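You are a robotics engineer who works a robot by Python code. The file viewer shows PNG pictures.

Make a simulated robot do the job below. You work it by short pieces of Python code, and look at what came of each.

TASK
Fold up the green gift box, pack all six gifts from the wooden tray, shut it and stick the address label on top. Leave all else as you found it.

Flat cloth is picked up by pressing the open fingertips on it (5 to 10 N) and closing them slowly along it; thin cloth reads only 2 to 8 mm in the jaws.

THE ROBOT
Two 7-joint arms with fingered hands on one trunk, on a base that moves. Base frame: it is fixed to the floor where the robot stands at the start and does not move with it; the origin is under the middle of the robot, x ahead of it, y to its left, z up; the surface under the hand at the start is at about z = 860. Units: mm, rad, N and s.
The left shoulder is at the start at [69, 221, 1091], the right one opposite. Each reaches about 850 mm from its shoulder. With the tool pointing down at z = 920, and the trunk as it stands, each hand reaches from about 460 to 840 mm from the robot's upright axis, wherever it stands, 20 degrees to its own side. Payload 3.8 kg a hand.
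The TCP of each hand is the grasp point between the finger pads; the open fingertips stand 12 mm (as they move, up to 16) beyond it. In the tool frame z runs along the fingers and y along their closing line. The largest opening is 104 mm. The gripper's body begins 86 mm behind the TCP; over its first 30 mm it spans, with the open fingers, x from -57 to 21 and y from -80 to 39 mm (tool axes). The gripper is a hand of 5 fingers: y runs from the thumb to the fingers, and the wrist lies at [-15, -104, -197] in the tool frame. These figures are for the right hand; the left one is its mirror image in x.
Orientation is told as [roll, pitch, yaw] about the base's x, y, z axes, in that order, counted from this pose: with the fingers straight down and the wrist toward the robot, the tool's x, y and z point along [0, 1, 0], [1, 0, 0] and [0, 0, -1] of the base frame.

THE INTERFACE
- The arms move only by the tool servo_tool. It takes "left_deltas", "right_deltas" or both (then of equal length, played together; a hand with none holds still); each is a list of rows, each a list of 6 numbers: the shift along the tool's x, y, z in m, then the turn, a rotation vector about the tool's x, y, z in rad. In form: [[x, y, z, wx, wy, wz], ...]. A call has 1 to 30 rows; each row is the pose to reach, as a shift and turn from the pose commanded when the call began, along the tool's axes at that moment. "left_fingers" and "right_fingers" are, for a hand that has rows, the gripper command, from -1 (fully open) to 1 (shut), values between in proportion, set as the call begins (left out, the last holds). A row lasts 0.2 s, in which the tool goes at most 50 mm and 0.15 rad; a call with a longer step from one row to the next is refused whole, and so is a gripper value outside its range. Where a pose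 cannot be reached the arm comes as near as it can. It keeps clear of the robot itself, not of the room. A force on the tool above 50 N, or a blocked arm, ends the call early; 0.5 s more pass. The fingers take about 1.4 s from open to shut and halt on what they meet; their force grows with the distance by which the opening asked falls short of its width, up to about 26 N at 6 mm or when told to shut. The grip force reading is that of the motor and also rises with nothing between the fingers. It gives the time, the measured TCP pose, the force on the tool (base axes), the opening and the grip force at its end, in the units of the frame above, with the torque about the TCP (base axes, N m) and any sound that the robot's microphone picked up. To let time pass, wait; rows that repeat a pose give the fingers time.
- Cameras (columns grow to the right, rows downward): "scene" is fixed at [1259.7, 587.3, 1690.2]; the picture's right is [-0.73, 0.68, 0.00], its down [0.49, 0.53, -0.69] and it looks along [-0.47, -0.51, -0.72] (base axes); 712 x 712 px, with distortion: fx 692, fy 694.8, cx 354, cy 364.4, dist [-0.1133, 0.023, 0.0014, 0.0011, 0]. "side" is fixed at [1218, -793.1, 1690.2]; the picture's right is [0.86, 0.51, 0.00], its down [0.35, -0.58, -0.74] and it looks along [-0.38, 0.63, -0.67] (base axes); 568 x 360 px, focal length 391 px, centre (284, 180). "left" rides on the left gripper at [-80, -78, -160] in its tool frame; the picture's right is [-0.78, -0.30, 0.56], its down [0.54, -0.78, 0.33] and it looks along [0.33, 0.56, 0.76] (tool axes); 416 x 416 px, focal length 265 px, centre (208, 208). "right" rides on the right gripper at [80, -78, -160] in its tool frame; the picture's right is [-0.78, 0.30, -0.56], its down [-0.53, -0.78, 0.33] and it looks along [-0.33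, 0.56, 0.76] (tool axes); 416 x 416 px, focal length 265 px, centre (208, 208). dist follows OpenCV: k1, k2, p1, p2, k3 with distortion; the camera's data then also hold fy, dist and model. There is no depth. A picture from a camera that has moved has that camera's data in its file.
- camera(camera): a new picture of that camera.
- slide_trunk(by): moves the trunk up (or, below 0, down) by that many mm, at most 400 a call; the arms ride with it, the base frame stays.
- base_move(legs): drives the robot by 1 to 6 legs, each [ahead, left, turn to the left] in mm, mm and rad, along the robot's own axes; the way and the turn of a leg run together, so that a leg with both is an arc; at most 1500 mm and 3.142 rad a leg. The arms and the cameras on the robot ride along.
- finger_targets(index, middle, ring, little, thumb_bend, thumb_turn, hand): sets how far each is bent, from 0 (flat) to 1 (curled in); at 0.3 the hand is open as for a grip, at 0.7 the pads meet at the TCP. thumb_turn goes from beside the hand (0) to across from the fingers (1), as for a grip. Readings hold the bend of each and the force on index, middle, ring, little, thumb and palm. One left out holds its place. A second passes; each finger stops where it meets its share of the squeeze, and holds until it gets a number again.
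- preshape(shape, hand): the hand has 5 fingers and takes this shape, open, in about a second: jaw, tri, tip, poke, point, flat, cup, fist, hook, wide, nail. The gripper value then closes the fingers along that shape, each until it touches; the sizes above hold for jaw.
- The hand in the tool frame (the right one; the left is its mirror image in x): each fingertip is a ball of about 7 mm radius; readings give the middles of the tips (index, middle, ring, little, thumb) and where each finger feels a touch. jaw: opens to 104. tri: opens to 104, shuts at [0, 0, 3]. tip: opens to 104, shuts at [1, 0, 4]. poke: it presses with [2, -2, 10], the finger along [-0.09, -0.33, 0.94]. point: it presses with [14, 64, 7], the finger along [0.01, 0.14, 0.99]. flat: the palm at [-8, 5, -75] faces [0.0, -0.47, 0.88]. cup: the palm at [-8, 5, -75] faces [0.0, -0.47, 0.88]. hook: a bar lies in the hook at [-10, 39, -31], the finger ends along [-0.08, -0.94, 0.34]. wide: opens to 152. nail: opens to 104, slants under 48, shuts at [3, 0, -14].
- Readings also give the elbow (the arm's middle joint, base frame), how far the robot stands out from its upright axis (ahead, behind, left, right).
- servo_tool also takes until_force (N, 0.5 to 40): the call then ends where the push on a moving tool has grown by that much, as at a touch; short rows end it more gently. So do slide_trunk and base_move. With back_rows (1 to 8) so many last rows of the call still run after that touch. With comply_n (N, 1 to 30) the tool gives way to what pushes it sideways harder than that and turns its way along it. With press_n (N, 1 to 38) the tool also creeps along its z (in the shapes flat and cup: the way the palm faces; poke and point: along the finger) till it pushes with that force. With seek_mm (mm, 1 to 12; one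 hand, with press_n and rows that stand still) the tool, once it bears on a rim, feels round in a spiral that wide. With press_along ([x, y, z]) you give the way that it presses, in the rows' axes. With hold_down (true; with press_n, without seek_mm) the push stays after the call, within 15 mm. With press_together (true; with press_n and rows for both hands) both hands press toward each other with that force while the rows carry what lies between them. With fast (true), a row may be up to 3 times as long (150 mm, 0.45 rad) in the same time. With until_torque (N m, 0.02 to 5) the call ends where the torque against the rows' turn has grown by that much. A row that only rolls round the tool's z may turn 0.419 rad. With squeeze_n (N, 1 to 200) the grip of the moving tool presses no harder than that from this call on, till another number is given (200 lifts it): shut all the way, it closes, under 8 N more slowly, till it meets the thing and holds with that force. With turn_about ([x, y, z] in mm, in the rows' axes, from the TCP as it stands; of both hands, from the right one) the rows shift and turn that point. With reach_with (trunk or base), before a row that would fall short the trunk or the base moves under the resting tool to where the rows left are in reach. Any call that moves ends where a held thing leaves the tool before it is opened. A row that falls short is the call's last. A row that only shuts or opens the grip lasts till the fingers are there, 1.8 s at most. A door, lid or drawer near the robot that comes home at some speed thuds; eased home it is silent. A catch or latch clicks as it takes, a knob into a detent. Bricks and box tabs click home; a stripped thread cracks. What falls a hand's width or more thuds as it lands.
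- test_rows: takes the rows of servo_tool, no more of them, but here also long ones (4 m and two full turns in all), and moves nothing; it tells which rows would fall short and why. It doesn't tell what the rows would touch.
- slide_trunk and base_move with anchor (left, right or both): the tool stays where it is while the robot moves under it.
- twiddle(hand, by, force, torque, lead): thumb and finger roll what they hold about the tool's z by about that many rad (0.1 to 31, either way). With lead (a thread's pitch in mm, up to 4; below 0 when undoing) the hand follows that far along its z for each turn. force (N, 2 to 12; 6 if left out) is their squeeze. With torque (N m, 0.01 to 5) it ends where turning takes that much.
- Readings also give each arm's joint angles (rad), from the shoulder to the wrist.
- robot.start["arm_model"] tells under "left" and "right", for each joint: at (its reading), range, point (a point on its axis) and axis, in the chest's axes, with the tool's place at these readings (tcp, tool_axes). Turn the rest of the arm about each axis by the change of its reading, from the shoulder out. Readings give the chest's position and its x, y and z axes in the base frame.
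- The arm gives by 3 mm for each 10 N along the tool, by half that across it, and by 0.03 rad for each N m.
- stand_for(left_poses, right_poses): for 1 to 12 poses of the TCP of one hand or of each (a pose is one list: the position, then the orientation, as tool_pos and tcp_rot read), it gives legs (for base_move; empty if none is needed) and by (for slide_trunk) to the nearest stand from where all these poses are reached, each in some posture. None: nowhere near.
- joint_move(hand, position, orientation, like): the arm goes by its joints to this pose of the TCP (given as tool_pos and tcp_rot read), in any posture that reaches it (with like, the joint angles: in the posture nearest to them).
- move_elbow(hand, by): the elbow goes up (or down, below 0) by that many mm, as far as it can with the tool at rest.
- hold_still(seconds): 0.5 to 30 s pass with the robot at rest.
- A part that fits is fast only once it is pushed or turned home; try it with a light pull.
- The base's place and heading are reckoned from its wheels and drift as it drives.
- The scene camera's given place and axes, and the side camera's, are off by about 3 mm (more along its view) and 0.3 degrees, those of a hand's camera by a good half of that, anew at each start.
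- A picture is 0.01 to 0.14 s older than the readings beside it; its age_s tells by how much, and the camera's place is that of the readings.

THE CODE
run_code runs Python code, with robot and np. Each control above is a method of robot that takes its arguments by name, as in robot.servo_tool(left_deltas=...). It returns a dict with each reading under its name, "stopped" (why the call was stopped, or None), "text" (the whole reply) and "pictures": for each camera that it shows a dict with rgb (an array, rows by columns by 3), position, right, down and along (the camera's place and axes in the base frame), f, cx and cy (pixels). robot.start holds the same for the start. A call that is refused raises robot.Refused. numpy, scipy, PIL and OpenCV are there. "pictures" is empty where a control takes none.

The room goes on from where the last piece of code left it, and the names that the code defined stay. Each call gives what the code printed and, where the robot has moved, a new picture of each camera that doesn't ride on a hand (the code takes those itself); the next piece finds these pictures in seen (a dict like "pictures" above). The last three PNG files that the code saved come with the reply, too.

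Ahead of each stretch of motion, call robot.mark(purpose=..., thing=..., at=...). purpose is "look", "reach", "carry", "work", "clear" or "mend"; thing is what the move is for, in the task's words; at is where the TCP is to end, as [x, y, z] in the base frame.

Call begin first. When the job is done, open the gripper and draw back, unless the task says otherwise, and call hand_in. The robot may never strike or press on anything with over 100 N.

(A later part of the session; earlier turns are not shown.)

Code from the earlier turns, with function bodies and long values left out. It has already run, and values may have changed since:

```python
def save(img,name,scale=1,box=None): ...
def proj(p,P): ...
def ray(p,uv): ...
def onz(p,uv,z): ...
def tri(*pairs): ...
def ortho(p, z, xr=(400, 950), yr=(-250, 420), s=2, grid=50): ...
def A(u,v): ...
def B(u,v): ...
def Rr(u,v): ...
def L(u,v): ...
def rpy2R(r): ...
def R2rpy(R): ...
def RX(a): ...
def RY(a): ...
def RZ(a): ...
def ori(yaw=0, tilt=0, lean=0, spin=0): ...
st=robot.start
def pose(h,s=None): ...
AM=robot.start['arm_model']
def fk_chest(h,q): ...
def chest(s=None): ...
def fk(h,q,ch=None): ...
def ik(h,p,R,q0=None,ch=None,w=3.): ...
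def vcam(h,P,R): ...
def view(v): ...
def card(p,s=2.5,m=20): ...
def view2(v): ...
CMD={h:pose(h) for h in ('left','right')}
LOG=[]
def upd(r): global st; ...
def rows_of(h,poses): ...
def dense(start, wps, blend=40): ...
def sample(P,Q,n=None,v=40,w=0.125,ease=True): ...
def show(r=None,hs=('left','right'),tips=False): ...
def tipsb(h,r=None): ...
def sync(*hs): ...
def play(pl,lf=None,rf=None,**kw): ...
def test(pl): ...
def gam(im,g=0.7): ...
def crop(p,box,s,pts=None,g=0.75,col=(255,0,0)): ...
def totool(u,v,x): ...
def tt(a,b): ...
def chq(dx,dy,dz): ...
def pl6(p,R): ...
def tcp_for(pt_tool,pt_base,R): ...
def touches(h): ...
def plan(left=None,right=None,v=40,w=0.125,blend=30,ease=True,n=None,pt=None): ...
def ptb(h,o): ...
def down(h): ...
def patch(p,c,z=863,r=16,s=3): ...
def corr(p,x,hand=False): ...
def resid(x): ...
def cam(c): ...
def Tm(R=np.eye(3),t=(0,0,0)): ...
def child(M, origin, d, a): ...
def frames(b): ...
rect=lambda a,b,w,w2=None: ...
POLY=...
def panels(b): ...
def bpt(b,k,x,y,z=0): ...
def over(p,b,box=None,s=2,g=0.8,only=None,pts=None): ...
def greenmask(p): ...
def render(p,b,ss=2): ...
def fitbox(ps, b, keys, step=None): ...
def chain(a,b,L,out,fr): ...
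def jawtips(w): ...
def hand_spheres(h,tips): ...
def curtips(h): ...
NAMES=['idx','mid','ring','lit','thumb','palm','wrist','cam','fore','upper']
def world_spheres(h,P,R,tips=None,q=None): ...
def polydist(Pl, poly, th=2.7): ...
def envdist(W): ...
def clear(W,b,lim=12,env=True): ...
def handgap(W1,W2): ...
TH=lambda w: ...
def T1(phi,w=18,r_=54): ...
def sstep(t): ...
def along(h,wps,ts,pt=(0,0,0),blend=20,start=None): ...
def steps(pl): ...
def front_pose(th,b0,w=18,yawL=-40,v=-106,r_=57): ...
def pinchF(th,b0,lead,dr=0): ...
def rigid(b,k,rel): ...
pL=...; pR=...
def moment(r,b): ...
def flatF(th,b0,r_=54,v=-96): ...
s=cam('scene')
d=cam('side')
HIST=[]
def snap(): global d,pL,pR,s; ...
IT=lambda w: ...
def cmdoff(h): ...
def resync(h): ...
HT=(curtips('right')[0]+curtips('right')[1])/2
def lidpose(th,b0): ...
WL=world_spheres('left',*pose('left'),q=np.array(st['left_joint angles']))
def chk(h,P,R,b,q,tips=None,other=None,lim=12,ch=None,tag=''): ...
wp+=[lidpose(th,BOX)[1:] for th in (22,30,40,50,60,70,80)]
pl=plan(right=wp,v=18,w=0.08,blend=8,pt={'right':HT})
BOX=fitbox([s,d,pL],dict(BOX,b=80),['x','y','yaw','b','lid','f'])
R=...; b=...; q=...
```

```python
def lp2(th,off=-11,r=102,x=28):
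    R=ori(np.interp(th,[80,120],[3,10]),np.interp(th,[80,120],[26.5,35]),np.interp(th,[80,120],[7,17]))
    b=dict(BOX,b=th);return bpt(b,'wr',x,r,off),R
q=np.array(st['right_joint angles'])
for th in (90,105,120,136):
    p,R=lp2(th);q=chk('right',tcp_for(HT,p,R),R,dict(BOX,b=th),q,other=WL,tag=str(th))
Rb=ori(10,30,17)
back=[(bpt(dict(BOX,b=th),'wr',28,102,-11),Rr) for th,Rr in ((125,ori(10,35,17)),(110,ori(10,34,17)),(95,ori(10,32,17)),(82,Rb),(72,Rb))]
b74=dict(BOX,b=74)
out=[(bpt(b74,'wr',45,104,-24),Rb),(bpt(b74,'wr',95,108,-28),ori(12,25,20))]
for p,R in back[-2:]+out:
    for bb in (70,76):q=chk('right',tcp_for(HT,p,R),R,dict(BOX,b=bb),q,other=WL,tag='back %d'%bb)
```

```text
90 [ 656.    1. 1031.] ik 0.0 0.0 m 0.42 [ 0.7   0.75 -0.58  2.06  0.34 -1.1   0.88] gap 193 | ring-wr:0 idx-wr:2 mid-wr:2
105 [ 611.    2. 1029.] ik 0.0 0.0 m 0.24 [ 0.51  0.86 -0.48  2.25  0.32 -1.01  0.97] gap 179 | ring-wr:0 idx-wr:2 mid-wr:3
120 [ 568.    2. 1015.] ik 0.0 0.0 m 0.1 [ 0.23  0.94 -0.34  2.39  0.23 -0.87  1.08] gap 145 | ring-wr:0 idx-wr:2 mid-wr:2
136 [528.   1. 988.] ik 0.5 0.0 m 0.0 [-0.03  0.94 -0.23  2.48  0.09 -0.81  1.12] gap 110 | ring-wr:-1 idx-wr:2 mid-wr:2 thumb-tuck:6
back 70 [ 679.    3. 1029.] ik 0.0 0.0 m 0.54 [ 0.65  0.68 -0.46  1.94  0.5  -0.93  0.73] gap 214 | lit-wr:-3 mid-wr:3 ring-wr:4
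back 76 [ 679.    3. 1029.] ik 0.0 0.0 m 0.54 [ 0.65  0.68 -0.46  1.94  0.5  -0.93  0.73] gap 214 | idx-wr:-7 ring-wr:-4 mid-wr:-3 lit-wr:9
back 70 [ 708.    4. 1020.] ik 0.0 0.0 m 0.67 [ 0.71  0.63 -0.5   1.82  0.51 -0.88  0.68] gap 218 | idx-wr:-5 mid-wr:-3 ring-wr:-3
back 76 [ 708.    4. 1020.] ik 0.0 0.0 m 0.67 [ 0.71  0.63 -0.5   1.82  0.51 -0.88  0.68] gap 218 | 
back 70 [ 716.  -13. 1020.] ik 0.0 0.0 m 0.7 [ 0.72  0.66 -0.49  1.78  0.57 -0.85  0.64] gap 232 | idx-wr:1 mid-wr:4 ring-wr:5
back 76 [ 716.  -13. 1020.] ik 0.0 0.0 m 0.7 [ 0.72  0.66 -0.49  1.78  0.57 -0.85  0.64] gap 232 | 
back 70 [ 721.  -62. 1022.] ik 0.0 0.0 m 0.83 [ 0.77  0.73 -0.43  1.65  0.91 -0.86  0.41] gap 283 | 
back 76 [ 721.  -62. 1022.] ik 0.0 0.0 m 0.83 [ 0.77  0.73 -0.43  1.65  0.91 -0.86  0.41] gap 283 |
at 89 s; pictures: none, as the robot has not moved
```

```python
def dists(W,b,env=True):
    D={}
    F=frames(b)
    for k in POLY:
        Pl=(np.c_[W[:,:3],np.ones(len(W))]@np.linalg.inv(F[k]).T)[:,:3];D[k]=polydist(Pl,POLY[k])-W[:,3]
    if env:D.update({k:v-W[:,3] for k,v in envdist(W).items()})
    return D
J0=jawtips(0);IDX=np.array([6,7,4.])
def settle(h,b,k,xy,R,tips,pt,gap=1.3,z0=-45):
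    # slide the hand along the panel's inner normal until it touches the panel's outer face
    F=frames(b)[k];n=F[:3,2];P=tcp_for(pt,bpt(b,k,xy[0],xy[1],z0),R)
    W0=world_spheres(h,P,R,tips);Fi=np.linalg.inv(F)
    for s_ in np.arange(0,60,0.5):
        W=W0.copy();W[:,:3]+=n*s_;Pl=(np.c_[W[:,:3],np.ones(len(W))]@Fi.T)[:,:3];dd=polydist(Pl,POLY[k])-W[:,3]
        if dd.min()<gap:break
    i=dd.argmin();return P+n*s_,NAMES[int(W[i,4])],Pl[i].round(0)
b0=dict(BOX,b=75)
res=[]
for yw in (-20,0,20,40,60):
  for tl in (0,15,30):
    for ln in (10,25,40):
        R=ori(yw,tl,ln);o=[]
        for a in (0,45,90,120,140):
            b=dict(b0,br=a,b=75+np.interp(a,[0,45,90,140],[10,8,0,-6]))
            P,nm,c=settle('right',b,'br',(48,26),R,J0,IDX);W=world_spheres('right',P,R,J0);D=dists(W,b);m=min((v.min(),k) for k,v in D.items() if k!='br')
            o.append(f"{nm}({c[0]:.0f},{c[1]:.0f}) {m[1]}:{m[0]:.0f}")
        print((yw,tl,ln),' | '.join(o))
```

```text
(-20, 0, 10) thumb(43,68) wr:-12 | thumb(68,51) wr:14 | thumb(64,22) or:28 | idx(48,26) base:30 | idx(48,26) back:20
(-20, 0, 25) thumb(52,57) table:8 | thumb(70,41) ir:10 | thumb(63,20) or:21 | idx(48,26) or:23 | idx(48,26) back:21
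(-20, 0, 40) thumb(60,51) table:-1 | thumb(66,29) ir:2 | thumb(63,19) or:12 | idx(48,26) or:14 | idx(48,26) or:13
(-20, 15, 10) thumb(38,50) wr:-10 | thumb(72,49) or:15 | thumb(72,24) or:27 | idx(48,26) base:29 | idx(48,26) base:27
(-20, 15, 25) thumb(45,48) table:8 | thumb(73,40) ir:10 | thumb(61,17) or:21 | idx(48,26) or:23 | idx(48,26) base:21
(-20, 15, 40) thumb(51,43) table:-0 | thumb(71,31) ir:2 | thumb(61,16) or:13 | idx(48,26) or:15 | idx(48,26) or:13
(-20, 30, 10) thumb(35,38) wr:-6 | thumb(71,37) or:11 | thumb(70,18) or:23 | idx(48,26) base:25 | idx(48,26) base:23
(-20, 30, 25) thumb(38,37) table:8 | thumb(70,30) ir:9 | thumb(70,17) fr:16 | idx(48,26) fr:15 | idx(48,26) front:12
(-20, 30, 40) thumb(41,30) table:-1 | thumb(72,28) ir:1 | thumb(70,17) fr:4 | idx(48,26) fr:-6 | idx(48,26) fr:-6
(0, 0, 10) thumb(54,60) wr:-3 | thumb(73,43) wr:3 | idx(45,42) or:28 | idx(46,42) back:20 | mid(20,64) back:14
(0, 0, 25) thumb(64,57) table:8 | thumb(69,32) ir:11 | idx(48,26) or:21 | idx(48,26) back:20 | mid(24,32) back:10
(0, 0, 40) thumb(72,52) table:-1 | thumb(70,29) ir:3 | idx(48,26) or:12 | idx(48,26) or:14 | mid(24,27) back:9
(0, 15, 10) thumb(53,50) wr:-1 | thumb(74,35) or:17 | idx(49,42) or:27 | idx(48,26) base:29 | idx(48,26) back:22
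(0, 15, 25) thumb(60,48) table:8 | thumb(69,26) ir:11 | idx(48,26) or:21 | idx(48,26) or:23 | idx(48,26) back:20
(0, 15, 40) thumb(66,44) table:-0 | thumb(69,25) ir:3 | idx(48,26) or:13 | idx(48,26) or:15 | idx(48,26) or:13
(0, 30, 10) thumb(50,33) wr:3 | thumb(74,26) or:13 | idx(53,41) or:23 | idx(48,26) base:25 | idx(48,26) front:23
(0, 30, 25) thumb(53,32) table:8 | thumb(67,21) ir:11 | idx(48,26) or:21 | idx(48,26) fr:20 | idx(48,26) fr:15
(0, 30, 40) thumb(55,30) table:-1 | thumb(66,20) ir:2 | thumb(59,14) or:12 | idx(48,26) fr:8 | idx(48,26) fr:-1
(20, 0, 10) thumb(64,52) wr:7 | thumb(70,34) wr:-2 | idx(43,67) wr:20 | mid(22,65) back:16 | mid(25,66) back:13
(20, 0, 25) thumb(70,50) table:8 | thumb(64,23) wr:7 | idx(48,26) wr:18 | mid(15,60) back:10 | mid(18,61) back:10
(20, 0, 40) thumb(71,39) easel:-3 | thumb(63,21) ir:4 | idx(48,26) or:12 | mid(24,28) back:7 | mid(11,54) back:8
(20, 15, 10) thumb(66,50) wr:9 | thumb(71,28) or:18 | idx(49,42) or:27 | idx(49,42) wr:22 | mid(29,41) back:15
(20, 15, 25) thumb(73,48) table:8 | thumb(72,27) or:12 | idx(48,26) or:21 | idx(48,26) back:19 | mid(26,36) back:12
(20, 15, 40) thumb(68,33) table:0 | thumb(62,18) ir:4 | idx(48,26) or:13 | idx(48,26) or:15 | mid(25,31) back:10
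(20, 30, 10) thumb(66,39) table:10 | thumb(71,22) or:14 | idx(48,26) or:23 | idx(48,26) base:25 | idx(48,26) back:17
(20, 30, 25) thumb(70,37) table:8 | thumb(71,21) sr:12 | idx(48,26) or:21 | idx(48,26) or:23 | mid(27,38) back:13
(20, 30, 40) thumb(69,30) table:-1 | thumb(70,20) ir:3 | idx(48,26) or:12 | idx(48,26) or:14 | mid(24,32) back:11
(40, 0, 10) thumb(72,53) wr:11 | idx(37,66) wr:-4 | idx(45,67) wr:10 | mid(27,66) wr:13 | mid(35,67) wr:9
(40, 0, 25) thumb(74,43) table:10 | idx(48,26) wr:-4 | idx(43,41) wr:6 | mid(19,61) wr:7 | mid(26,62) back:7
(40, 0, 40) thumb(69,31) table:2 | idx(48,26) easel:-6 | idx(48,26) wr:2 | mid(12,54) wr:4 | ring(3,50) back:4
(40, 15, 10) thumb(71,37) wr:11 | idx(47,59) wr:12 | idx(52,59) wr:19 | mid(31,70) wr:15 | mid(34,61) wr:11
(40, 15, 25) thumb(74,36) easel:5 | idx(48,26) or:12 | idx(48,26) wr:19 | mid(21,65) back:12 | mid(25,66) back:6
(40, 15, 40) thumb(68,26) easel:-23 | idx(48,26) easel:1 | idx(48,26) or:13 | mid(25,32) back:10 | ring(-0,53) back:4
(40, 30, 10) thumb(72,28) table:11 | idx(56,58) or:14 | idx(48,26) or:23 | mid(31,43) back:18 | mid(32,44) back:13
(40, 30, 25) thumb(73,27) easel:3 | idx(48,26) or:12 | idx(48,26) or:21 | mid(27,39) back:14 | mid(29,39) back:10
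(40, 30, 40) thumb(73,26) easel:-25 | thumb(61,16) or:4 | idx(48,26) or:12 | mid(25,33) back:12 | mid(27,34) back:7
(60, 0, 10) thumb(69,36) wr:3 | idx(36,66) wr:-10 | mid(23,63) wr:1 | mid(36,65) wr:6 | ring(29,70) wr:10
(60, 0, 25) thumb(70,34) table:11 | idx(48,26) wr:-11 | mid(15,59) wr:-5 | mid(27,61) wr:-0 | ring(21,62) wr:-0
(60, 0, 40) thumb(64,23) table:2 | idx(48,26) or:4 | mid(9,52) wr:-7 | mid(20,54) wr:-3 | ring(16,51) wr:-6
(60, 15, 10) thumb(70,30) wr:4 | idx(46,59) wr:3 | mid(28,69) wr:11 | mid(37,70) wr:7 | ring(25,66) back:8
(60, 15, 25) thumb(71,28) easel:-5 | idx(48,26) easel:-3 | mid(19,64) wr:5 | mid(26,66) back:8 | ring(17,66) wr:4
(60, 15, 40) thumb(62,19) table:2 | idx(48,26) easel:-12 | mid(24,31) wr:2 | mid(18,59) back:4 | ring(10,55) wr:4
(60, 30, 10) thumb(70,24) easel:-17 | idx(50,42) or:14 | idx(48,26) wr:15 | mid(33,44) wr:10 | ring(21,50) back:8
(60, 30, 25) thumb(70,23) easel:-25 | idx(48,26) easel:-13 | idx(48,26) wr:17 | mid(29,39) back:10 | ring(17,41) back:5
(60, 30, 40) thumb(70,22) table:1 | idx(48,26) easel:-39 | idx(48,26) easel:-6 | mid(27,34) back:7 | ring(4,57) back:4
at 89 s; pictures: none, as the robot has not moved
```

```python
wp=[lp2(th) for th in (90,100,110,120,128,136)]
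p1=plan(right=wp,v=26,w=0.08,blend=8,pt={'right':HT})
c0=CMD['right'];CMD['right']=p1['right'][-1]
p2=plan(right=back+[(bpt(b74,'wr',45,104,-26),Rb),(bpt(b74,'wr',95,108,-32),ori(12,25,20))],v=32,w=0.08,blend=10,pt={'right':HT});CMD['right']=c0
pl={'right':p1['right']+p2['right']};steps(pl);print(len(p1['right']),len(p2['right']))
robot.mark(purpose='work',thing='back wall of the gift box',at=pl['right'][-1][0].round().tolist())
r=play(pl);show()
snap();B=fitbox([s,d,pL,pR],dict(BOX,b=74),['x','y','yaw','b','lid'])
save(over(s,B,(150,60,660,500),2),'a.png');save(over(d,B,(150,20,480,300),3),'b.png');save(np.hstack([over(pL,B,None,2),over(pR,B,None,2)]),'c.png')
```

```text
right max step 31.2 0.051
9 10
t 94.4 stopped None | sound []
  left pos [507.9, 230.6, 859.7] rot [0.005, -0.35, -0.141] F [-3.3, 3.1, 17.8] w 63.3 ff [0.1, 17.4, 0.0, 0.0, 0.0, 0.0] q [ 0.82  0.89 -1.36  2.27 -0.09 -1.25  1.38] elb [ 251.  582. 1038.]
  right pos [723.2, -62.0, 1024.1] rot [0.38, -0.406, 0.049] F [0.0, -0.2, 0.1] w 119.7 ff [0.0, 0.0, 0.0, 0.1, 0.0, 0.0] q [ 0.86  0.83 -0.59  1.64  0.97 -0.78  0.49] elb [ 269. -273. 1054.]
{'x': 564.0, 'y': 154.8, 'yaw': 0.3, 'b': 51.5, 'lid': 3.3} 11522
at 94 s; pictures: scene, side, a.png, b.png, c.png
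```

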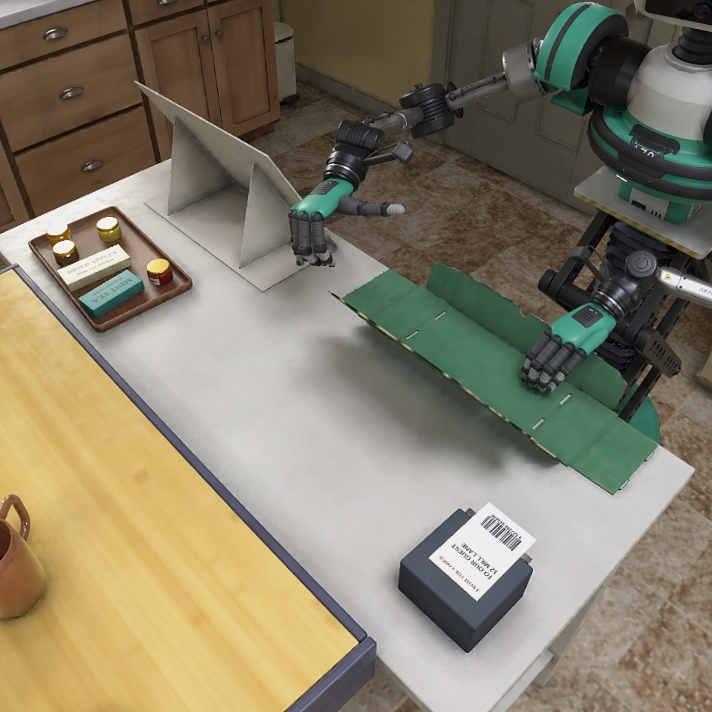

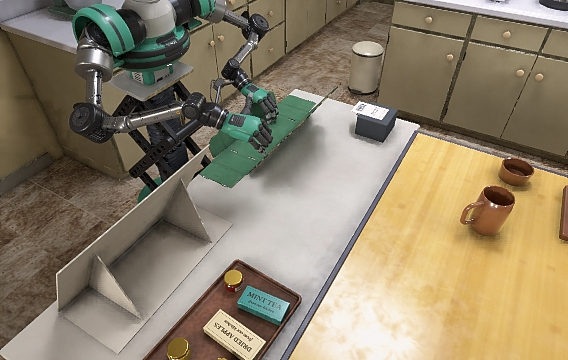

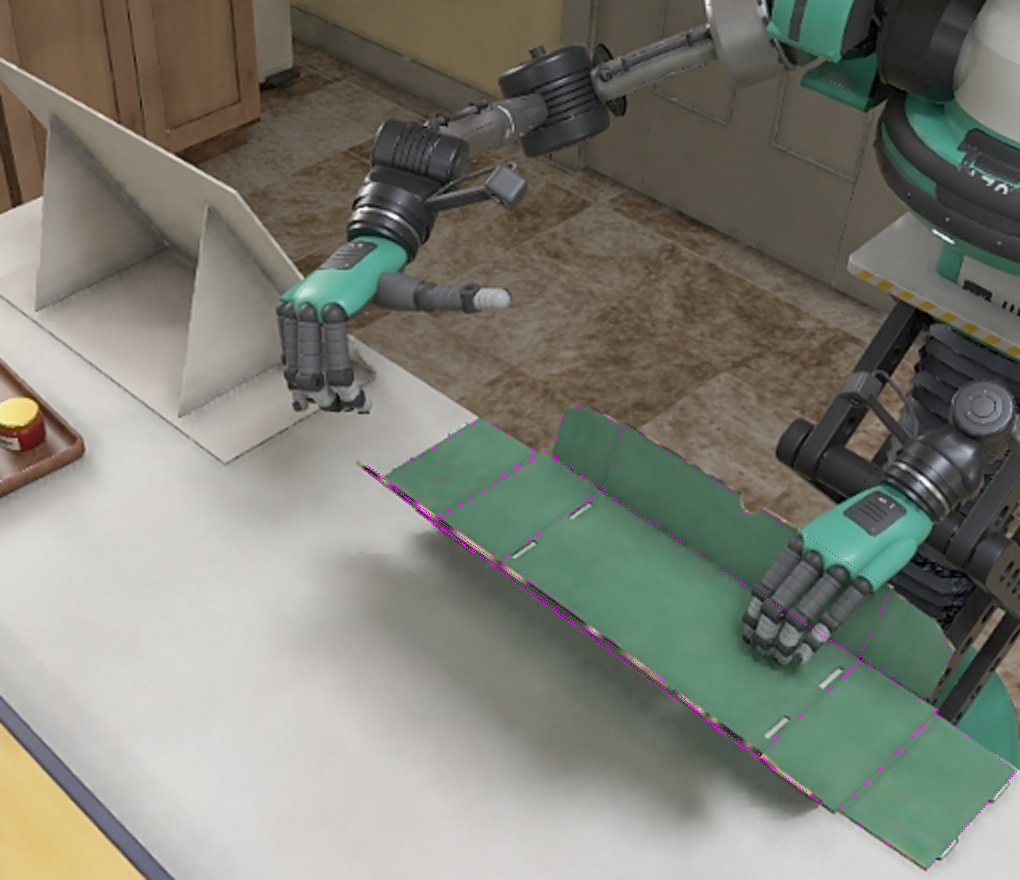

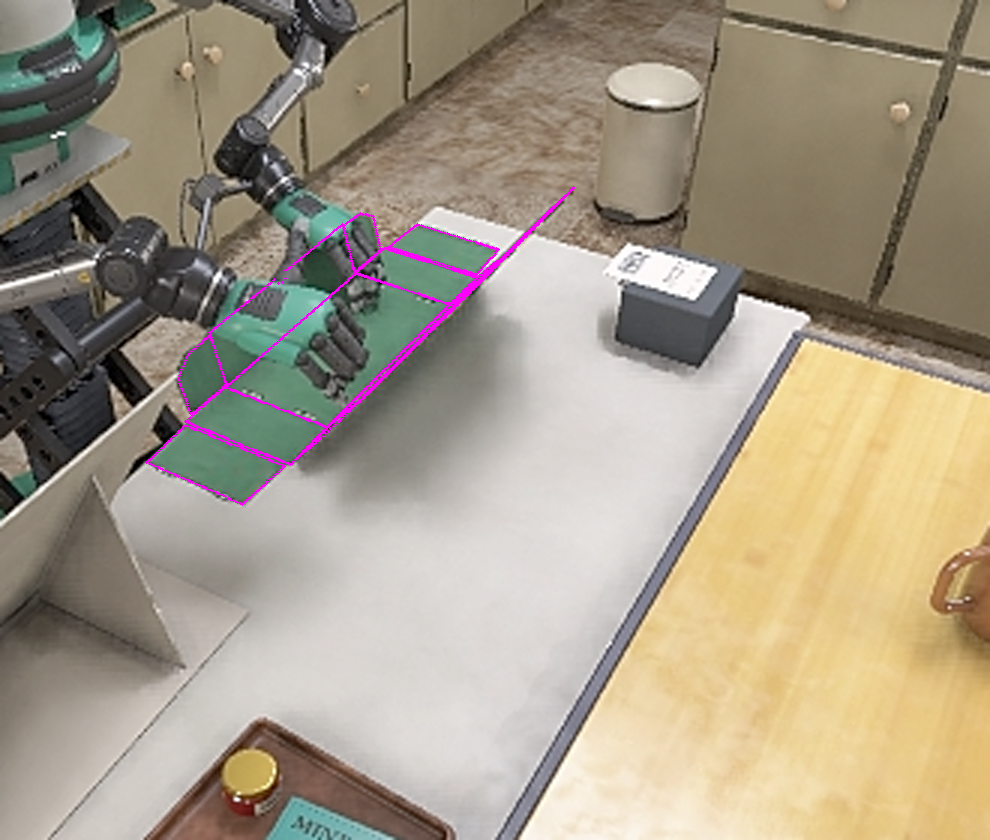

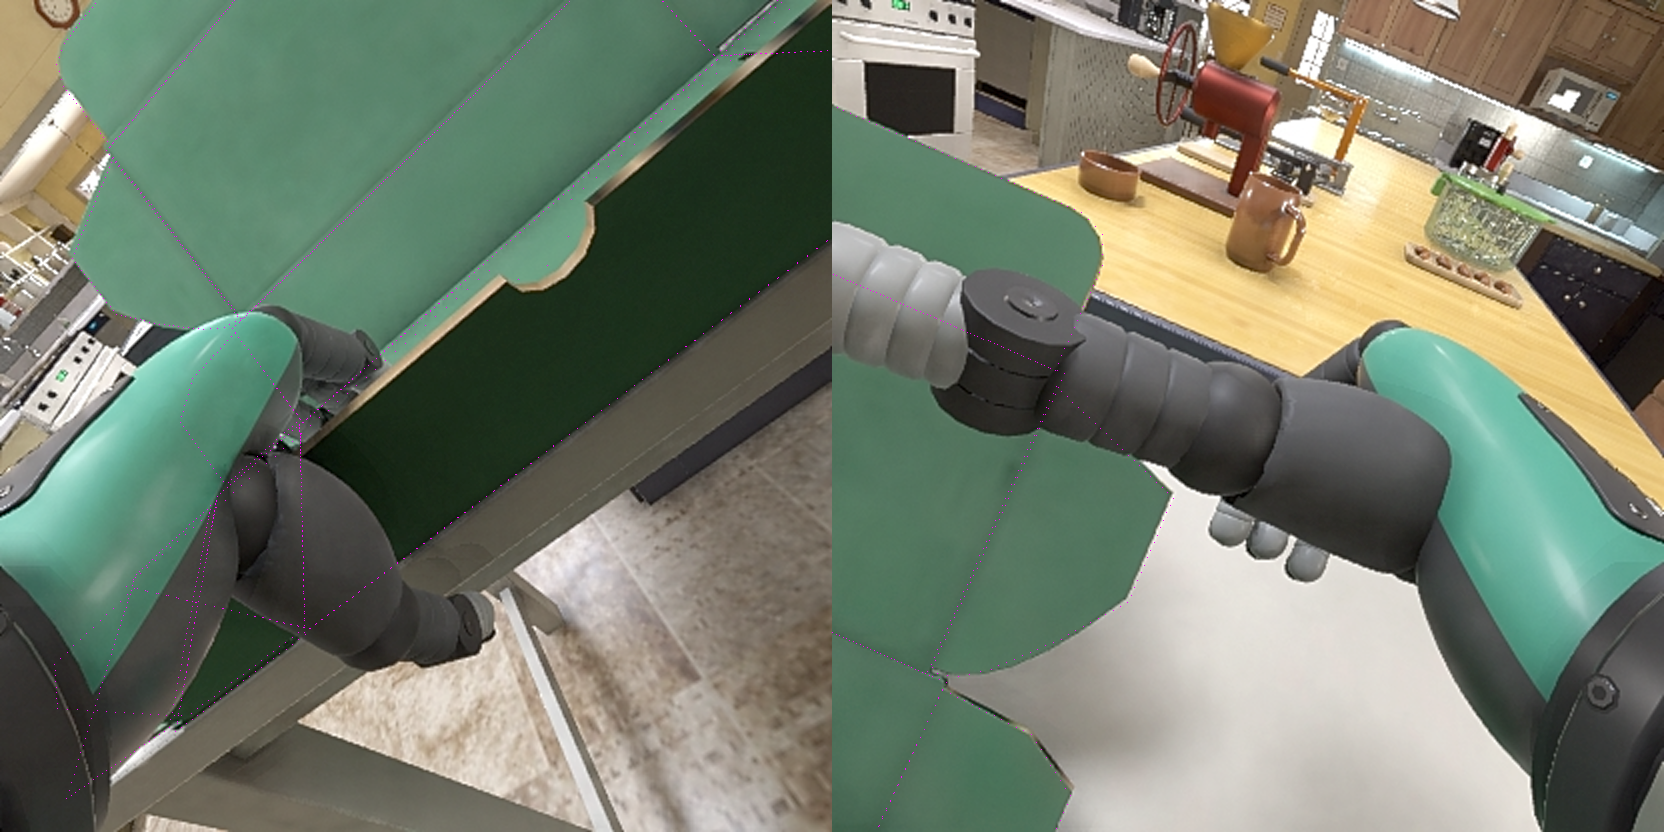

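```python
print([round(h[0],1) for h in HIST])
for l in LOG:
    if 't' in l: print(l['t'],l.get('stopped'),'L',np.round(l['left_tool_pos']),l['left_ft_force'],l['left_grip_width'],'R',np.round(l['right_tool_pos']),l['right_ft_force'])
ims=[robot.start['pictures']['scene']['rgb']]+[HIST[i][1]['rgb'] for i in np.linspace(0,len(HIST)-4,5).astype(int)]
save(np.vstack([np.hstack(ims[:3]),np.hstack(ims[3:6])]),'a.png')
```

```text
[70.2, 71.5, 74.6, 77.3, 83.8, 85.3, 85.3, 89.4, 94.4]
3.1 None L [ 431.  412. 1085.] [0.4, -1.1, 0.2] 103.6 R [ 317. -464. 1107.] [0.5, 0.1, 0.0]
5.2 None L [ 457.  563. 1087.] [-0.1, 0.3, 0.0] 103.6 R [ 341. -314. 1107.] [-0.1, 0.4, 0.4]
6.9 None L [ 457.  562. 1174.] [0.9, -0.4, -0.6] 103.6 R [ 342. -312. 1196.] [0.4, 0.6, 0.9]
11.0 None L [ 458.  562. 1176.] [0.5, 0.1, 0.5] 103.6 R [ 589.   30. 1040.] [-0.5, -0.3, 1.0]
12.3 None L [ 458.  562. 1176.] [0.5, -0.2, -0.1] 103.6 R [ 589.   30. 1040.] [-0.2, -0.3, -0.2]
15.4 None L [404. 264. 867.] [-0.6, 1.4, -0.3] 56.1 R [758.  18. 874.] [1.2, -0.5, -0.1]
19.1 None L [404. 265. 867.] [0.1, 0.2, 0.2] 56.1 R [632.  87. 872.] [2.8, -2.9, 7.5]
20.8 None L [403. 266. 867.] [-0.6, -0.1, 0.2] 56.1 R [697.  19. 869.] [-1.9, 1.3, 8.4]
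22.2 None L [405. 266. 867.] [-0.4, -0.1, -0.5] 56.1 R [698.  15. 862.] [-0.5, 0.9, -0.3]
23.9 None L [404. 266. 868.] [0.0, -1.3, -0.1] 56.1 R [712.  14. 839.] [-1.4, -0.4, 6.2]
27.0 None L [405. 266. 868.] [-0.2, 0.5, 0.1] 56.1 R [586.  78. 839.] [1.5, 0.0, 6.6]
29.3 None L [478. 260. 862.] [0.3, 0.1, -1.0] 30.0 R [596.  87. 915.] [0.4, -0.2, 0.6]
31.2 None L [477. 260. 862.] [2.5, 0.3, 2.6] 2.3 R [596.  87. 911.] [-0.4, -0.2, 0.1]
33.1 None L [427. 253. 864.] [1.2, -0.7, 2.7] 2.3 R [596.  87. 911.] [0.7, 0.8, -0.7]
34.6 None L [427. 253. 864.] [4.1, -0.5, 1.9] 2.0 R [594.  87. 905.] [-2.0, -0.7, 11.0]
38.0 None L [458. 252. 958.] [-2.7, 1.3, -0.2] 18.0 R [595.  89. 908.] [2.6, 1.2, 12.7]
40.5 None L [ 549.  252. 1033.] [-1.9, -0.1, -0.2] 17.9 R [594.  89. 906.] [2.9, 0.7, 12.4]
42.5 None L [492. 258. 988.] [-0.5, 0.1, 0.1] 18.4 R [594.  87. 904.] [3.7, -0.7, 7.4]
43.8 None L [491. 259. 989.] [-1.5, -0.5, -0.5] 18.5 R [594.  88. 905.] [2.9, -0.8, 10.5]
48.3 None L [427. 250. 866.] [-1.7, 1.8, 5.4] 4.8 R [482. 101. 911.] [-0.5, 1.1, -0.5]
49.8 None L [426. 250. 866.] [1.0, 0.9, 5.3] 4.8 R [484. 104. 899.] [-3.4, 0.0, 13.9]
52.7 None L [451. 244. 913.] [-3.7, 1.9, -3.7] 20.8 R [487. 102. 898.] [3.0, -1.3, 14.5]
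55.4 None L [525. 244. 909.] [-5.7, 1.9, 2.3] 20.2 R [486. 103. 899.] [2.2, 1.3, 13.4]
57.3 None L [516. 254. 910.] [-1.9, 1.5, -1.6] 10.9 R [487. 102. 898.] [2.8, 0.1, 13.0]
59.0 None L [516. 253. 910.] [-2.3, 1.5, -0.8] 1.2 R [488. 103. 901.] [1.7, 0.1, 15.6]
61.7 None L [485. 243. 910.] [2.0, -0.7, 9.3] 2.0 R [508.  50. 904.] [0.9, 0.1, -0.3]
64.3 None L [517. 246. 894.] [-0.1, -0.1, 1.6] 1.2 R [508.  51. 904.] [-0.6, 1.1, 0.4]
67.1 None L [488. 246. 914.] [-0.3, 0.8, 0.1] 0.9 R [488.  94. 889.] [0.3, -0.2, -0.1]
68.9 None L [484. 250. 912.] [0.0, -0.2, 1.4] 0.6 R [517. 109. 896.] [-0.4, -0.1, 0.2]
70.2 None L [483. 248. 912.] [2.0, 0.6, -4.0] 0.8 R [517. 110. 885.] [-4.8, -2.3, 15.0]
71.5 None L [484. 244. 913.] [0.3, -0.1, 0.3] 43.6 R [520. 110. 883.] [1.6, 2.1, 10.3]
74.6 None L [548. 234. 914.] [-12.6, 3.9, 21.6] 48.7 R [517. 111. 882.] [3.2, 1.3, 8.3]
77.3 None L [474. 230. 948.] [-0.6, 0.0, -0.9] 45.7 R [520. 110. 883.] [2.3, 0.0, 11.7]
80.4 None L [509. 232. 870.] [0.1, -0.4, -0.6] 62.2 R [785.   4. 965.] [0.1, 0.7, -0.4]
81.6 None L [509. 232. 870.] [-0.7, -0.7, -0.2] 62.2 R [785.   4. 965.] [0.2, 0.8, 0.6]
83.8 None L [508. 232. 870.] [0.4, 0.4, 0.6] 62.2 R [829.   4. 964.] [-0.7, -0.3, 0.3]
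85.3 None L [508. 232. 861.] [-4.4, 3.2, 17.9] 63.6 R [827.   4. 966.] [-0.4, 0.6, -0.2]
89.4 None L [508. 231. 860.] [-3.8, 3.8, 18.6] 63.3 R [ 681.    2. 1030.] [1.9, 0.5, -0.9]
94.4 None L [508. 231. 860.] [-3.3, 3.1, 17.8] 63.3 R [ 723.  -62. 1024.] [0.0, -0.2, 0.1]
at 94 s; pictures: none, as the robot has not moved
```

View a.png

```text
The path a.png is not an absolute path, it should start with `/`. Maybe you meant /a.png?
```

```python
import os;print(os.getcwd())
ims=[robot.start['pictures']['scene']['rgb'],HIST[0][1]['rgb']]
save(np.hstack(ims),'d.png')
```

```text
/workdir/runs/start0
at 94 s; pictures: d.png
```

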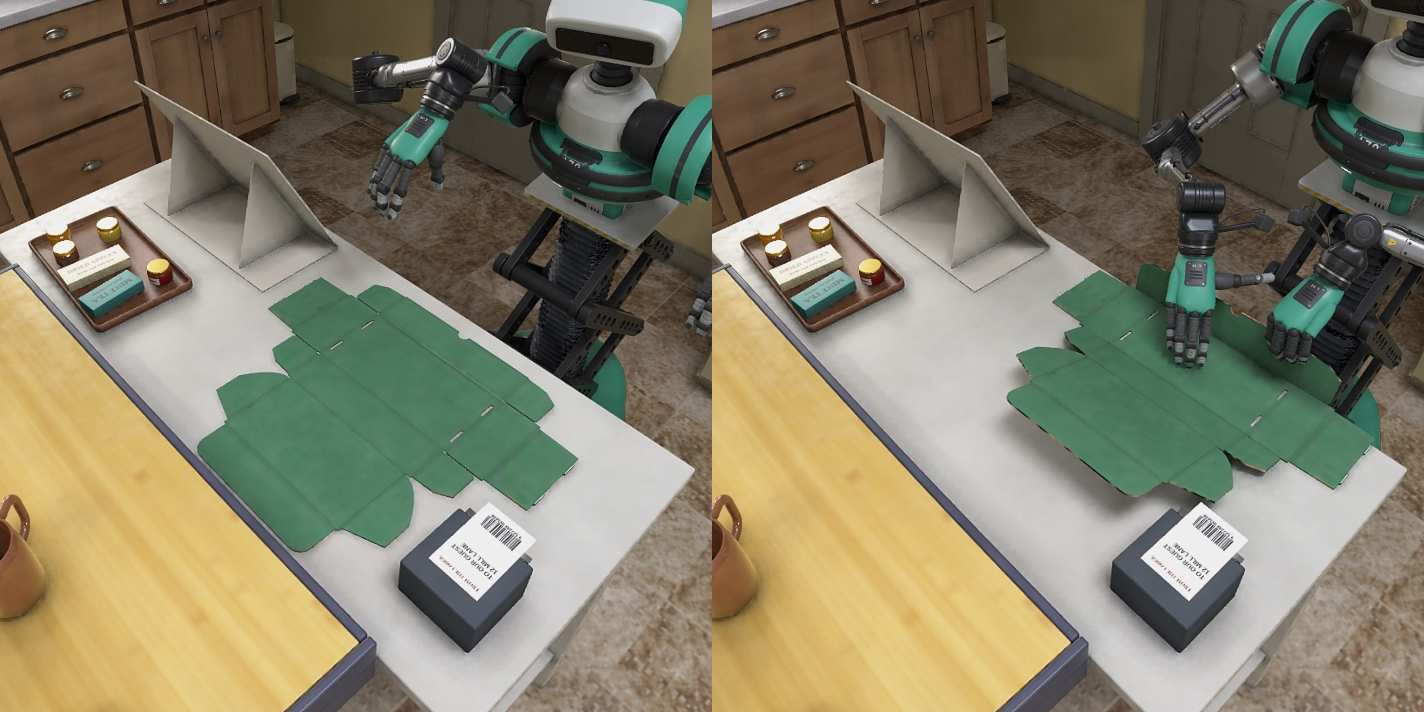

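```python
BOX.update(b=53.5,lid=0.5)
print(curtips('left').round(1));print(tipsb('left').round(1));print('cmdoff',resync('left'))
print(AM['left']['range'])
TL=curtips('left').copy()
B1=dict(BOX,x=544.3)
q=np.array(st['left_joint angles'])
R=ori(0,14,0)
for yw in (-4,0,4): print(yw,(TL@ori(yw,14,0).T).round(1).tolist())
JW=jawtips(104)
for tl,ln,yw in ((8,-25,0),(15,-25,0),(10,-40,0),(10,-10,0)):
    q=np.array(st['left_joint angles']);R=ori(yw,tl,ln)
    q=chk('left',np.array([735,165,1050.]),R,B1,q,JW,tag=str((tl,ln)))
    q=chk('left',np.array([618,160,1103.]),R,dict(B1,b=78),q,JW)
    q=chk('left',np.array([618,160,1103.]),R,dict(B1,b=90),q,J0)
```

```text
[[  5.8  38.1   4.5]
 [-11.   38.4   4.8]
 [-27.9  38.9   0.1]
 [-42.3  40.5 -13. ]
 [ -0.  -39.8   3.6]]
[[544.1 219.6 868.5]
 [546.8 236.2 868.4]
 [548.  253.1 873.1]
 [547.  267.7 886. ]
 [472.1 235.7 842.7]]
cmdoff [ 1.2  0.5 -9.3]
[[-1.15192, 2.96706], [-0.40143, 2.56563], [-2.56563, 2.56563], [0.03491, 2.51327], [-2.86234, 2.86234], [-2.00713, 2.00713], [-3.00197, 3.00197]]
-4 [[38.4, 3.1, 4.9], [37.6, -13.7, 4.6], [35.7, -30.5, 9.3], [33.1, -44.7, 22.4], [-37.7, 2.6, -13.1]]
0 [[38.1, 5.8, 4.9], [38.4, -11.0, 4.6], [37.8, -27.9, 9.3], [36.2, -42.3, 22.4], [-37.7, 0.0, -13.1]]
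4 [[37.6, 8.4, 4.9], [39.1, -8.3, 4.6], [39.6, -25.2, 9.3], [39.0, -39.7, 22.4], [-37.7, -2.6, -13.1]]
(8, -25) [ 735.  165. 1050.] ik 0.0 0.0 m 0.76 [ 1.27  0.39 -0.93  1.41  0.76 -1.14  1.  ]  | lit-tuck:-7 idx-tuck:-1 ring-tuck:3
 [ 618.  160. 1103.] ik 0.0 0.0 m 0.54 [ 1.24  0.54 -0.88  1.92  0.77 -1.43  1.24]  | idx-tuck:-8 lit-tuck:-7 ring-tuck:-4 mid-tuck:1
 [ 618.  160. 1103.] ik 0.0 0.0 m 0.54 [ 1.24  0.54 -0.88  1.92  0.77 -1.43  1.24]  | thumb-tuck:-5 idx-tuck:4 mid-tuck:4 ring-tuck:4 lit-tuck:5 palm-tuck:10
(15, -25) [ 735.  165. 1050.] ik 0.0 0.0 m 0.81 [ 1.25  0.44 -0.99  1.52  0.61 -1.08  1.15]  | lit-tuck:-8 idx-tuck:-3 ring-tuck:3 mid-tuck:10
 [ 618.  160. 1103.] ik 0.0 0.0 m 0.48 [ 1.22  0.58 -0.92  2.    0.62 -1.4   1.34]  | lit-tuck:-6 ring-tuck:-6 idx-tuck:-5 mid-tuck:0
 [ 618.  160. 1103.] ik 0.0 0.0 m 0.48 [ 1.22  0.58 -0.92  2.    0.62 -1.4   1.34]  | thumb-tuck:-5 lit-tuck:3 idx-tuck:4 mid-tuck:4 ring-tuck:4 palm-tuck:8
(10, -40) [ 735.  165. 1050.] ik 0.0 0.0 m 0.86 [ 1.17  0.49 -0.9   1.48  0.83 -0.92  1.12]  | lit-tuck:-9 ring-tuck:-9 idx-tuck:-3 mid-tuck:4
 [ 618.  160. 1103.] ik 0.0 0.0 m 0.48 [ 1.1   0.65 -0.81  2.    0.77 -1.19  1.38]  | ring-tuck:-9 idx-tuck:-8 lit-tuck:-6 mid-tuck:-2
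 [ 618.  160. 1103.] ik 0.0 0.0 m 0.48 [ 1.1   0.65 -0.81  2.    0.77 -1.19  1.38]  | palm-tuck:-9 thumb-tuck:-5 lit-tuck:0 idx-tuck:4 mid-tuck:4 ring-tuck:4
(10, -10) [ 735.  165. 1050.] ik 0.0 0.0 m 0.68 [ 1.35  0.31 -1.01  1.37  0.61 -1.3   0.95]  | idx-tuck:-2 lit-tuck:4 ring-tuck:9
 [ 618.  160. 1103.] ik 0.0 0.0 m 0.35 [ 1.33  0.44 -0.96  1.87  0.65 -1.63  1.14]  | idx-tuck:-8 lit-tuck:-1 ring-tuck:0 mid-tuck:3
 [ 618.  160. 1103.] ik 0.0 0.0 m 0.35 [ 1.33  0.44 -0.96  1.87  0.65 -1.63  1.14]  | thumb-tuck:-5 idx-tuck:4 lit-tuck:4 mid-tuck:4 ring-tuck:4
at 94 s; pictures: scene, side
```

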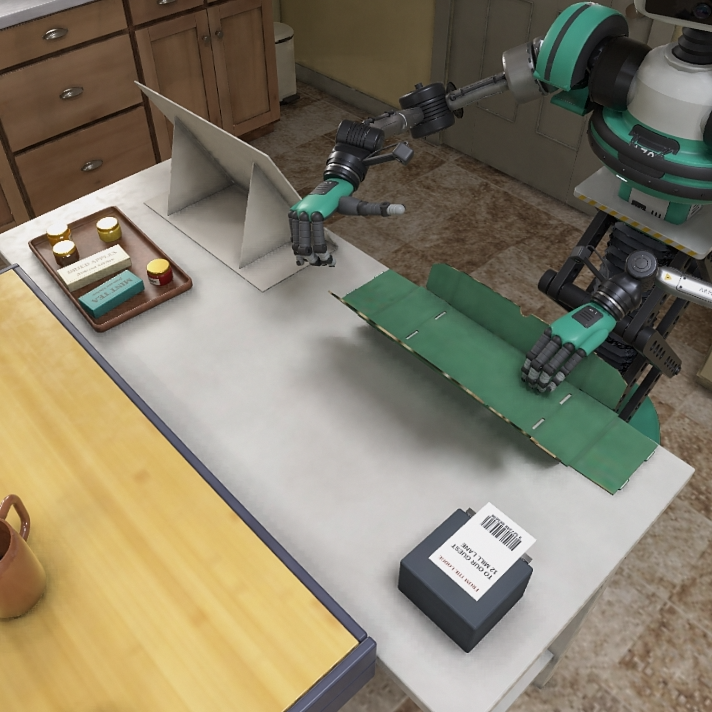

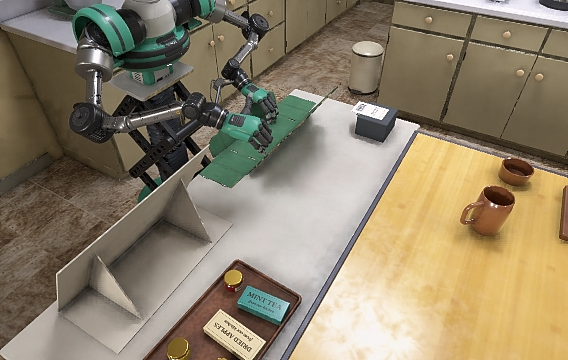

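```python
B2=dict(B1,b=88,lid=0)
THB=np.array([0,-8,3.]);MID=np.array([-11,7,4.5])
def earpath(h,b,k,spec,q=None,other=None,verbose=True):
    out=[];q=np.array(st[h+'_joint angles']) if q is None else q;m=np.array([-1,1,1]) if h=='left' else np.ones(3)
    for a,R,pt,xy in spec:
        bb=dict(b,**{k:a});P,nm,c=settle(h,bb,k,xy,R,J0,np.array(pt)*m);out.append((P,R))
        if verbose:q=chk(h,P,R,bb,q,J0,other,tag=f'{a} {nm}{c[:2]}')
    return out
spec=[(0,ori(12,22,20),THB,(48,26)),(20,ori(10,22,20),THB,(46,26)),(45,ori(8,20,20),THB,(44,26)),(70,ori(6,18,20),(THB+IDX)/2,(44,26)),(90,ori(4,16,20),IDX,(48,26)),(115,ori(0,15,20),IDX,(48,26)),(140,ori(-6,15,20),IDX,(48,26))]
EB=earpath('right',B2,'br',spec)
B3=dict(B2,br=75)
print()
for R in (ori(0,15,20),ori(20,15,15),ori(30,5,10),ori(0,0,15),ori(-20,10,15),ori(50,10,5)):
    spec=[(0,R,IDX,(48,-26)),(45,R,IDX,(48,-26)),(90,R,THB,(46,-26)),(115,R,THB,(46,-26)),(140,R,THB,(46,-26))]
    earpath('right',B3,'fr',spec);print()
```

```text
0 thumb[60. 59.] [669. -31. 893.] ik 0.0 0.0 m 0.74 [ 0.55  0.82 -0.6   1.74  0.74 -0.61  0.6 ]  | thumb-br:-1
20 thumb[68. 59.] [644. -40. 894.] ik 0.0 0.0 m 0.63 [ 0.43  0.87 -0.53  1.86  0.65 -0.63  0.7 ]  | thumb-br:1
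45 thumb[70. 54.] [611. -34. 895.] ik 0.0 0.0 m 0.49 [ 0.33  0.9  -0.47  1.99  0.57 -0.7   0.81]  | thumb-br:1 palm-wr:7 idx-wr:10
70 thumb[70. 38.] [580. -16. 893.] ik 0.0 0.0 m 0.37 [ 0.25  0.89 -0.44  2.11  0.46 -0.79  0.91]  | thumb-br:1 idx-br:5
90 idx[48. 26.] [561.  -1. 890.] ik 0.0 0.0 m 0.31 [ 0.22  0.86 -0.45  2.18  0.39 -0.88  0.97]  | idx-br:1 thumb-br:6
115 idx[48. 26.] [561.  21. 891.] ik 0.0 0.0 m 0.3 [ 0.25  0.76 -0.5   2.19  0.27 -1.01  1.03]  | idx-br:1 thumb-br:11
140 idx[43. 41.] [569.  41. 890.] ik 0.0 0.0 m 0.32 [ 0.29  0.62 -0.56  2.17  0.1  -1.13  1.11]  | idx-br:1 mid-br:5

0 mid[ 74. -44.] [436. -40. 882.] ik 13.0 0.04 m 0.0 [ 0.63  1.56 -1.26  2.48 -0.14 -0.67  1.94]  | mid-fr:1 idx-fr:6
45 idx[ 62. -56.] [487. -35. 894.] ik 0.0 0.0 m 0.06 [ 0.74  1.45 -1.21  2.43  0.11 -0.76  1.74]  | idx-fr:1 mid-fr:9
90 idx[ 61. -27.] [523.  -1. 904.] ik 0.0 0.0 m 0.14 [ 0.83  1.26 -1.2   2.34  0.23 -0.87  1.62]  | idx-fr:1 thumb-fr:4 mid-br:8
115 thumb[ 27. -62.] [525.  18. 904.] ik 0.0 0.0 m 0.15 [ 0.85  1.19 -1.21  2.33  0.22 -0.94  1.62]  | mid-br:-1 thumb-fr:1 ring-br:6 idx-fr:10
140 thumb[ 27. -70.] [525.  33. 904.] ik 0.0 0.0 m 0.16 [ 0.85  1.13 -1.21  2.33  0.21 -0.98  1.62]  | ring-br:-1 thumb-fr:1 mid-br:9 lit-br:11

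0 mid[ 65. -53.] [422. -42. 879.] ik 0.0 0.0 m 0.0 [ 0.69  1.67 -1.28  2.48  0.03 -0.37  1.55]  | mid-fr:-2 ring-fr:9
45 idx[ 60. -56.] [486. -40. 894.] ik 0.0 0.0 m 0.16 [ 0.83  1.52 -1.23  2.32  0.53 -0.41  1.13]  | idx-fr:1 mid-fr:6
90 idx[ 59. -28.] [523.  -3. 904.] ik 0.0 0.0 m 0.24 [ 0.92  1.32 -1.22  2.24  0.61 -0.56  1.06]  | idx-fr:1 mid-br:1 thumb-fr:10
115 idx[ 62. -28.] [524.  24. 904.] ik 0.0 0.0 m 0.23 [ 0.91  1.24 -1.21  2.25  0.55 -0.65  1.11]  | ring-br:-6 idx-fr:1 thumb-fr:2 lit-br:4 mid-br:11
140 thumb[ 24. -70.] [520.  40. 903.] ik 0.0 0.0 m 0.22 [ 0.91  1.19 -1.21  2.26  0.51 -0.69  1.15]  | lit-br:-4 thumb-fr:1 ring-br:8

0 mid[ 55. -56.] [424. -43. 881.] ik 0.0 0.0 m 0.07 [ 0.54  1.6  -0.94  2.41  0.97 -0.5   0.59]  | mid-fr:-9 ring-fr:-3 idx-fr:11
45 idx[ 60. -62.] [483. -46. 894.] ik 0.0 0.0 m 0.25 [ 0.65  1.42 -0.89  2.23  1.18 -0.65  0.38]  | idx-fr:1 mid-fr:4
90 idx[ 65. -38.] [523.  -7. 902.] ik 0.0 0.0 m 0.35 [ 0.76  1.19 -0.91  2.13  1.1  -0.82  0.42]  | mid-br:-4 idx-fr:1 ring-br:9
115 idx[ 61. -25.] [525.  23. 903.] ik 0.0 0.0 m 0.35 [ 0.79  1.09 -0.93  2.13  1.01 -0.89  0.5 ]  | lit-br:-2 ring-br:-1 idx-fr:1 thumb-fr:7
140 thumb[ 36. -48.] [517.  45. 901.] ik 0.0 0.0 m 0.33 [ 0.79  1.04 -0.95  2.16  0.93 -0.92  0.57]  | thumb-fr:1 idx-fr:5 lit-br:5

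0 mid[ 72. -46.] [420. -40. 881.] ik 8.5 0.03 m 0.0 [ 0.63  1.52 -1.03  2.48  0.61 -0.81  1.36]  | mid-fr:1 idx-fr:9
45 idx[ 65. -53.] [482. -41. 895.] ik 0.0 0.0 m 0.13 [ 0.73  1.38 -0.99  2.35  0.73 -0.91  1.23]  | idx-fr:1
90 idx[ 61. -23.] [524.  -1. 902.] ik 0.0 0.0 m 0.26 [ 0.83  1.14 -1.01  2.22  0.73 -1.06  1.19]  | idx-fr:1 mid-br:4 thumb-fr:6 idx-br:8
115 thumb[ 39. -49.] [525.  21. 902.] ik 0.0 0.0 m 0.27 [ 0.85  1.06 -1.03  2.21  0.69 -1.12  1.22]  | mid-br:-3 ring-br:-1 thumb-fr:1 idx-fr:6
140 thumb[ 38. -66.] [520.  39. 901.] ik 0.0 0.0 m 0.26 [ 0.86  1.01 -1.04  2.22  0.64 -1.17  1.25]  | ring-br:-2 thumb-fr:1 lit-br:4

0 idx[ 56. -56.] [439. -37. 884.] ik 25.5 0.04 m 0.0 [ 0.93  1.25 -1.44  2.48  0.14 -1.33  1.9 ]  | idx-fr:1 mid-fr:5
45 idx[ 62. -56.] [485. -33. 895.] ik 0.0 0.0 m 0.02 [ 0.98  1.25 -1.39  2.46  0.21 -1.31  1.87]  | idx-fr:1
90 thumb[ 31. -64.] [522.  -7. 903.] ik 0.0 0.0 m 0.14 [ 1.04  1.09 -1.37  2.34  0.28 -1.36  1.81]  | thumb-fr:1 idx-fr:10
115 thumb[ 33. -72.] [528.   9. 904.] ik 0.0 0.0 m 0.17 [ 1.06  1.02 -1.37  2.31  0.28 -1.41  1.81]  | thumb-fr:1 mid-br:6 idx-br:9
140 thumb[ 40. -72.] [527.  29. 904.] ik 0.0 0.0 m 0.19 [ 1.06  0.95 -1.38  2.3   0.27 -1.46  1.82]  | thumb-fr:1 mid-br:3 ring-br:9

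0 ring[ 57. -45.] [427. -43. 881.] ik 0.0 0.0 m 0.17 [ 0.54  1.59 -0.93  2.31  1.55 -0.41 -0.28]  | ring-fr:-8 mid-fr:-5 lit-fr:1
45 mid[ 70. -54.] [476. -58. 892.] ik 0.0 0.0 m 0.33 [ 0.61  1.47 -0.88  2.15  1.68 -0.56 -0.4 ]  | mid-fr:1
90 idx[ 63. -57.] [521. -10. 903.] ik 0.0 0.0 m 0.43 [ 0.76  1.21 -0.9   2.05  1.46 -0.73 -0.2 ]  | ring-br:0 idx-fr:1 mid-br:1 mid-fr:10
115 idx[ 65. -41.] [526.  19. 904.] ik 0.0 0.0 m 0.43 [ 0.8   1.12 -0.93  2.05  1.35 -0.77 -0.09]  | lit-br:-7 idx-fr:1 ring-br:3
140 idx[ 61. -27.] [516.  46. 902.] ik 0.0 0.0 m 0.39 [ 0.79  1.07 -0.95  2.09  1.23 -0.79  0.02]  | idx-fr:1 thumb-fr:5
at 94 s; pictures: none, as the robot has not moved
```

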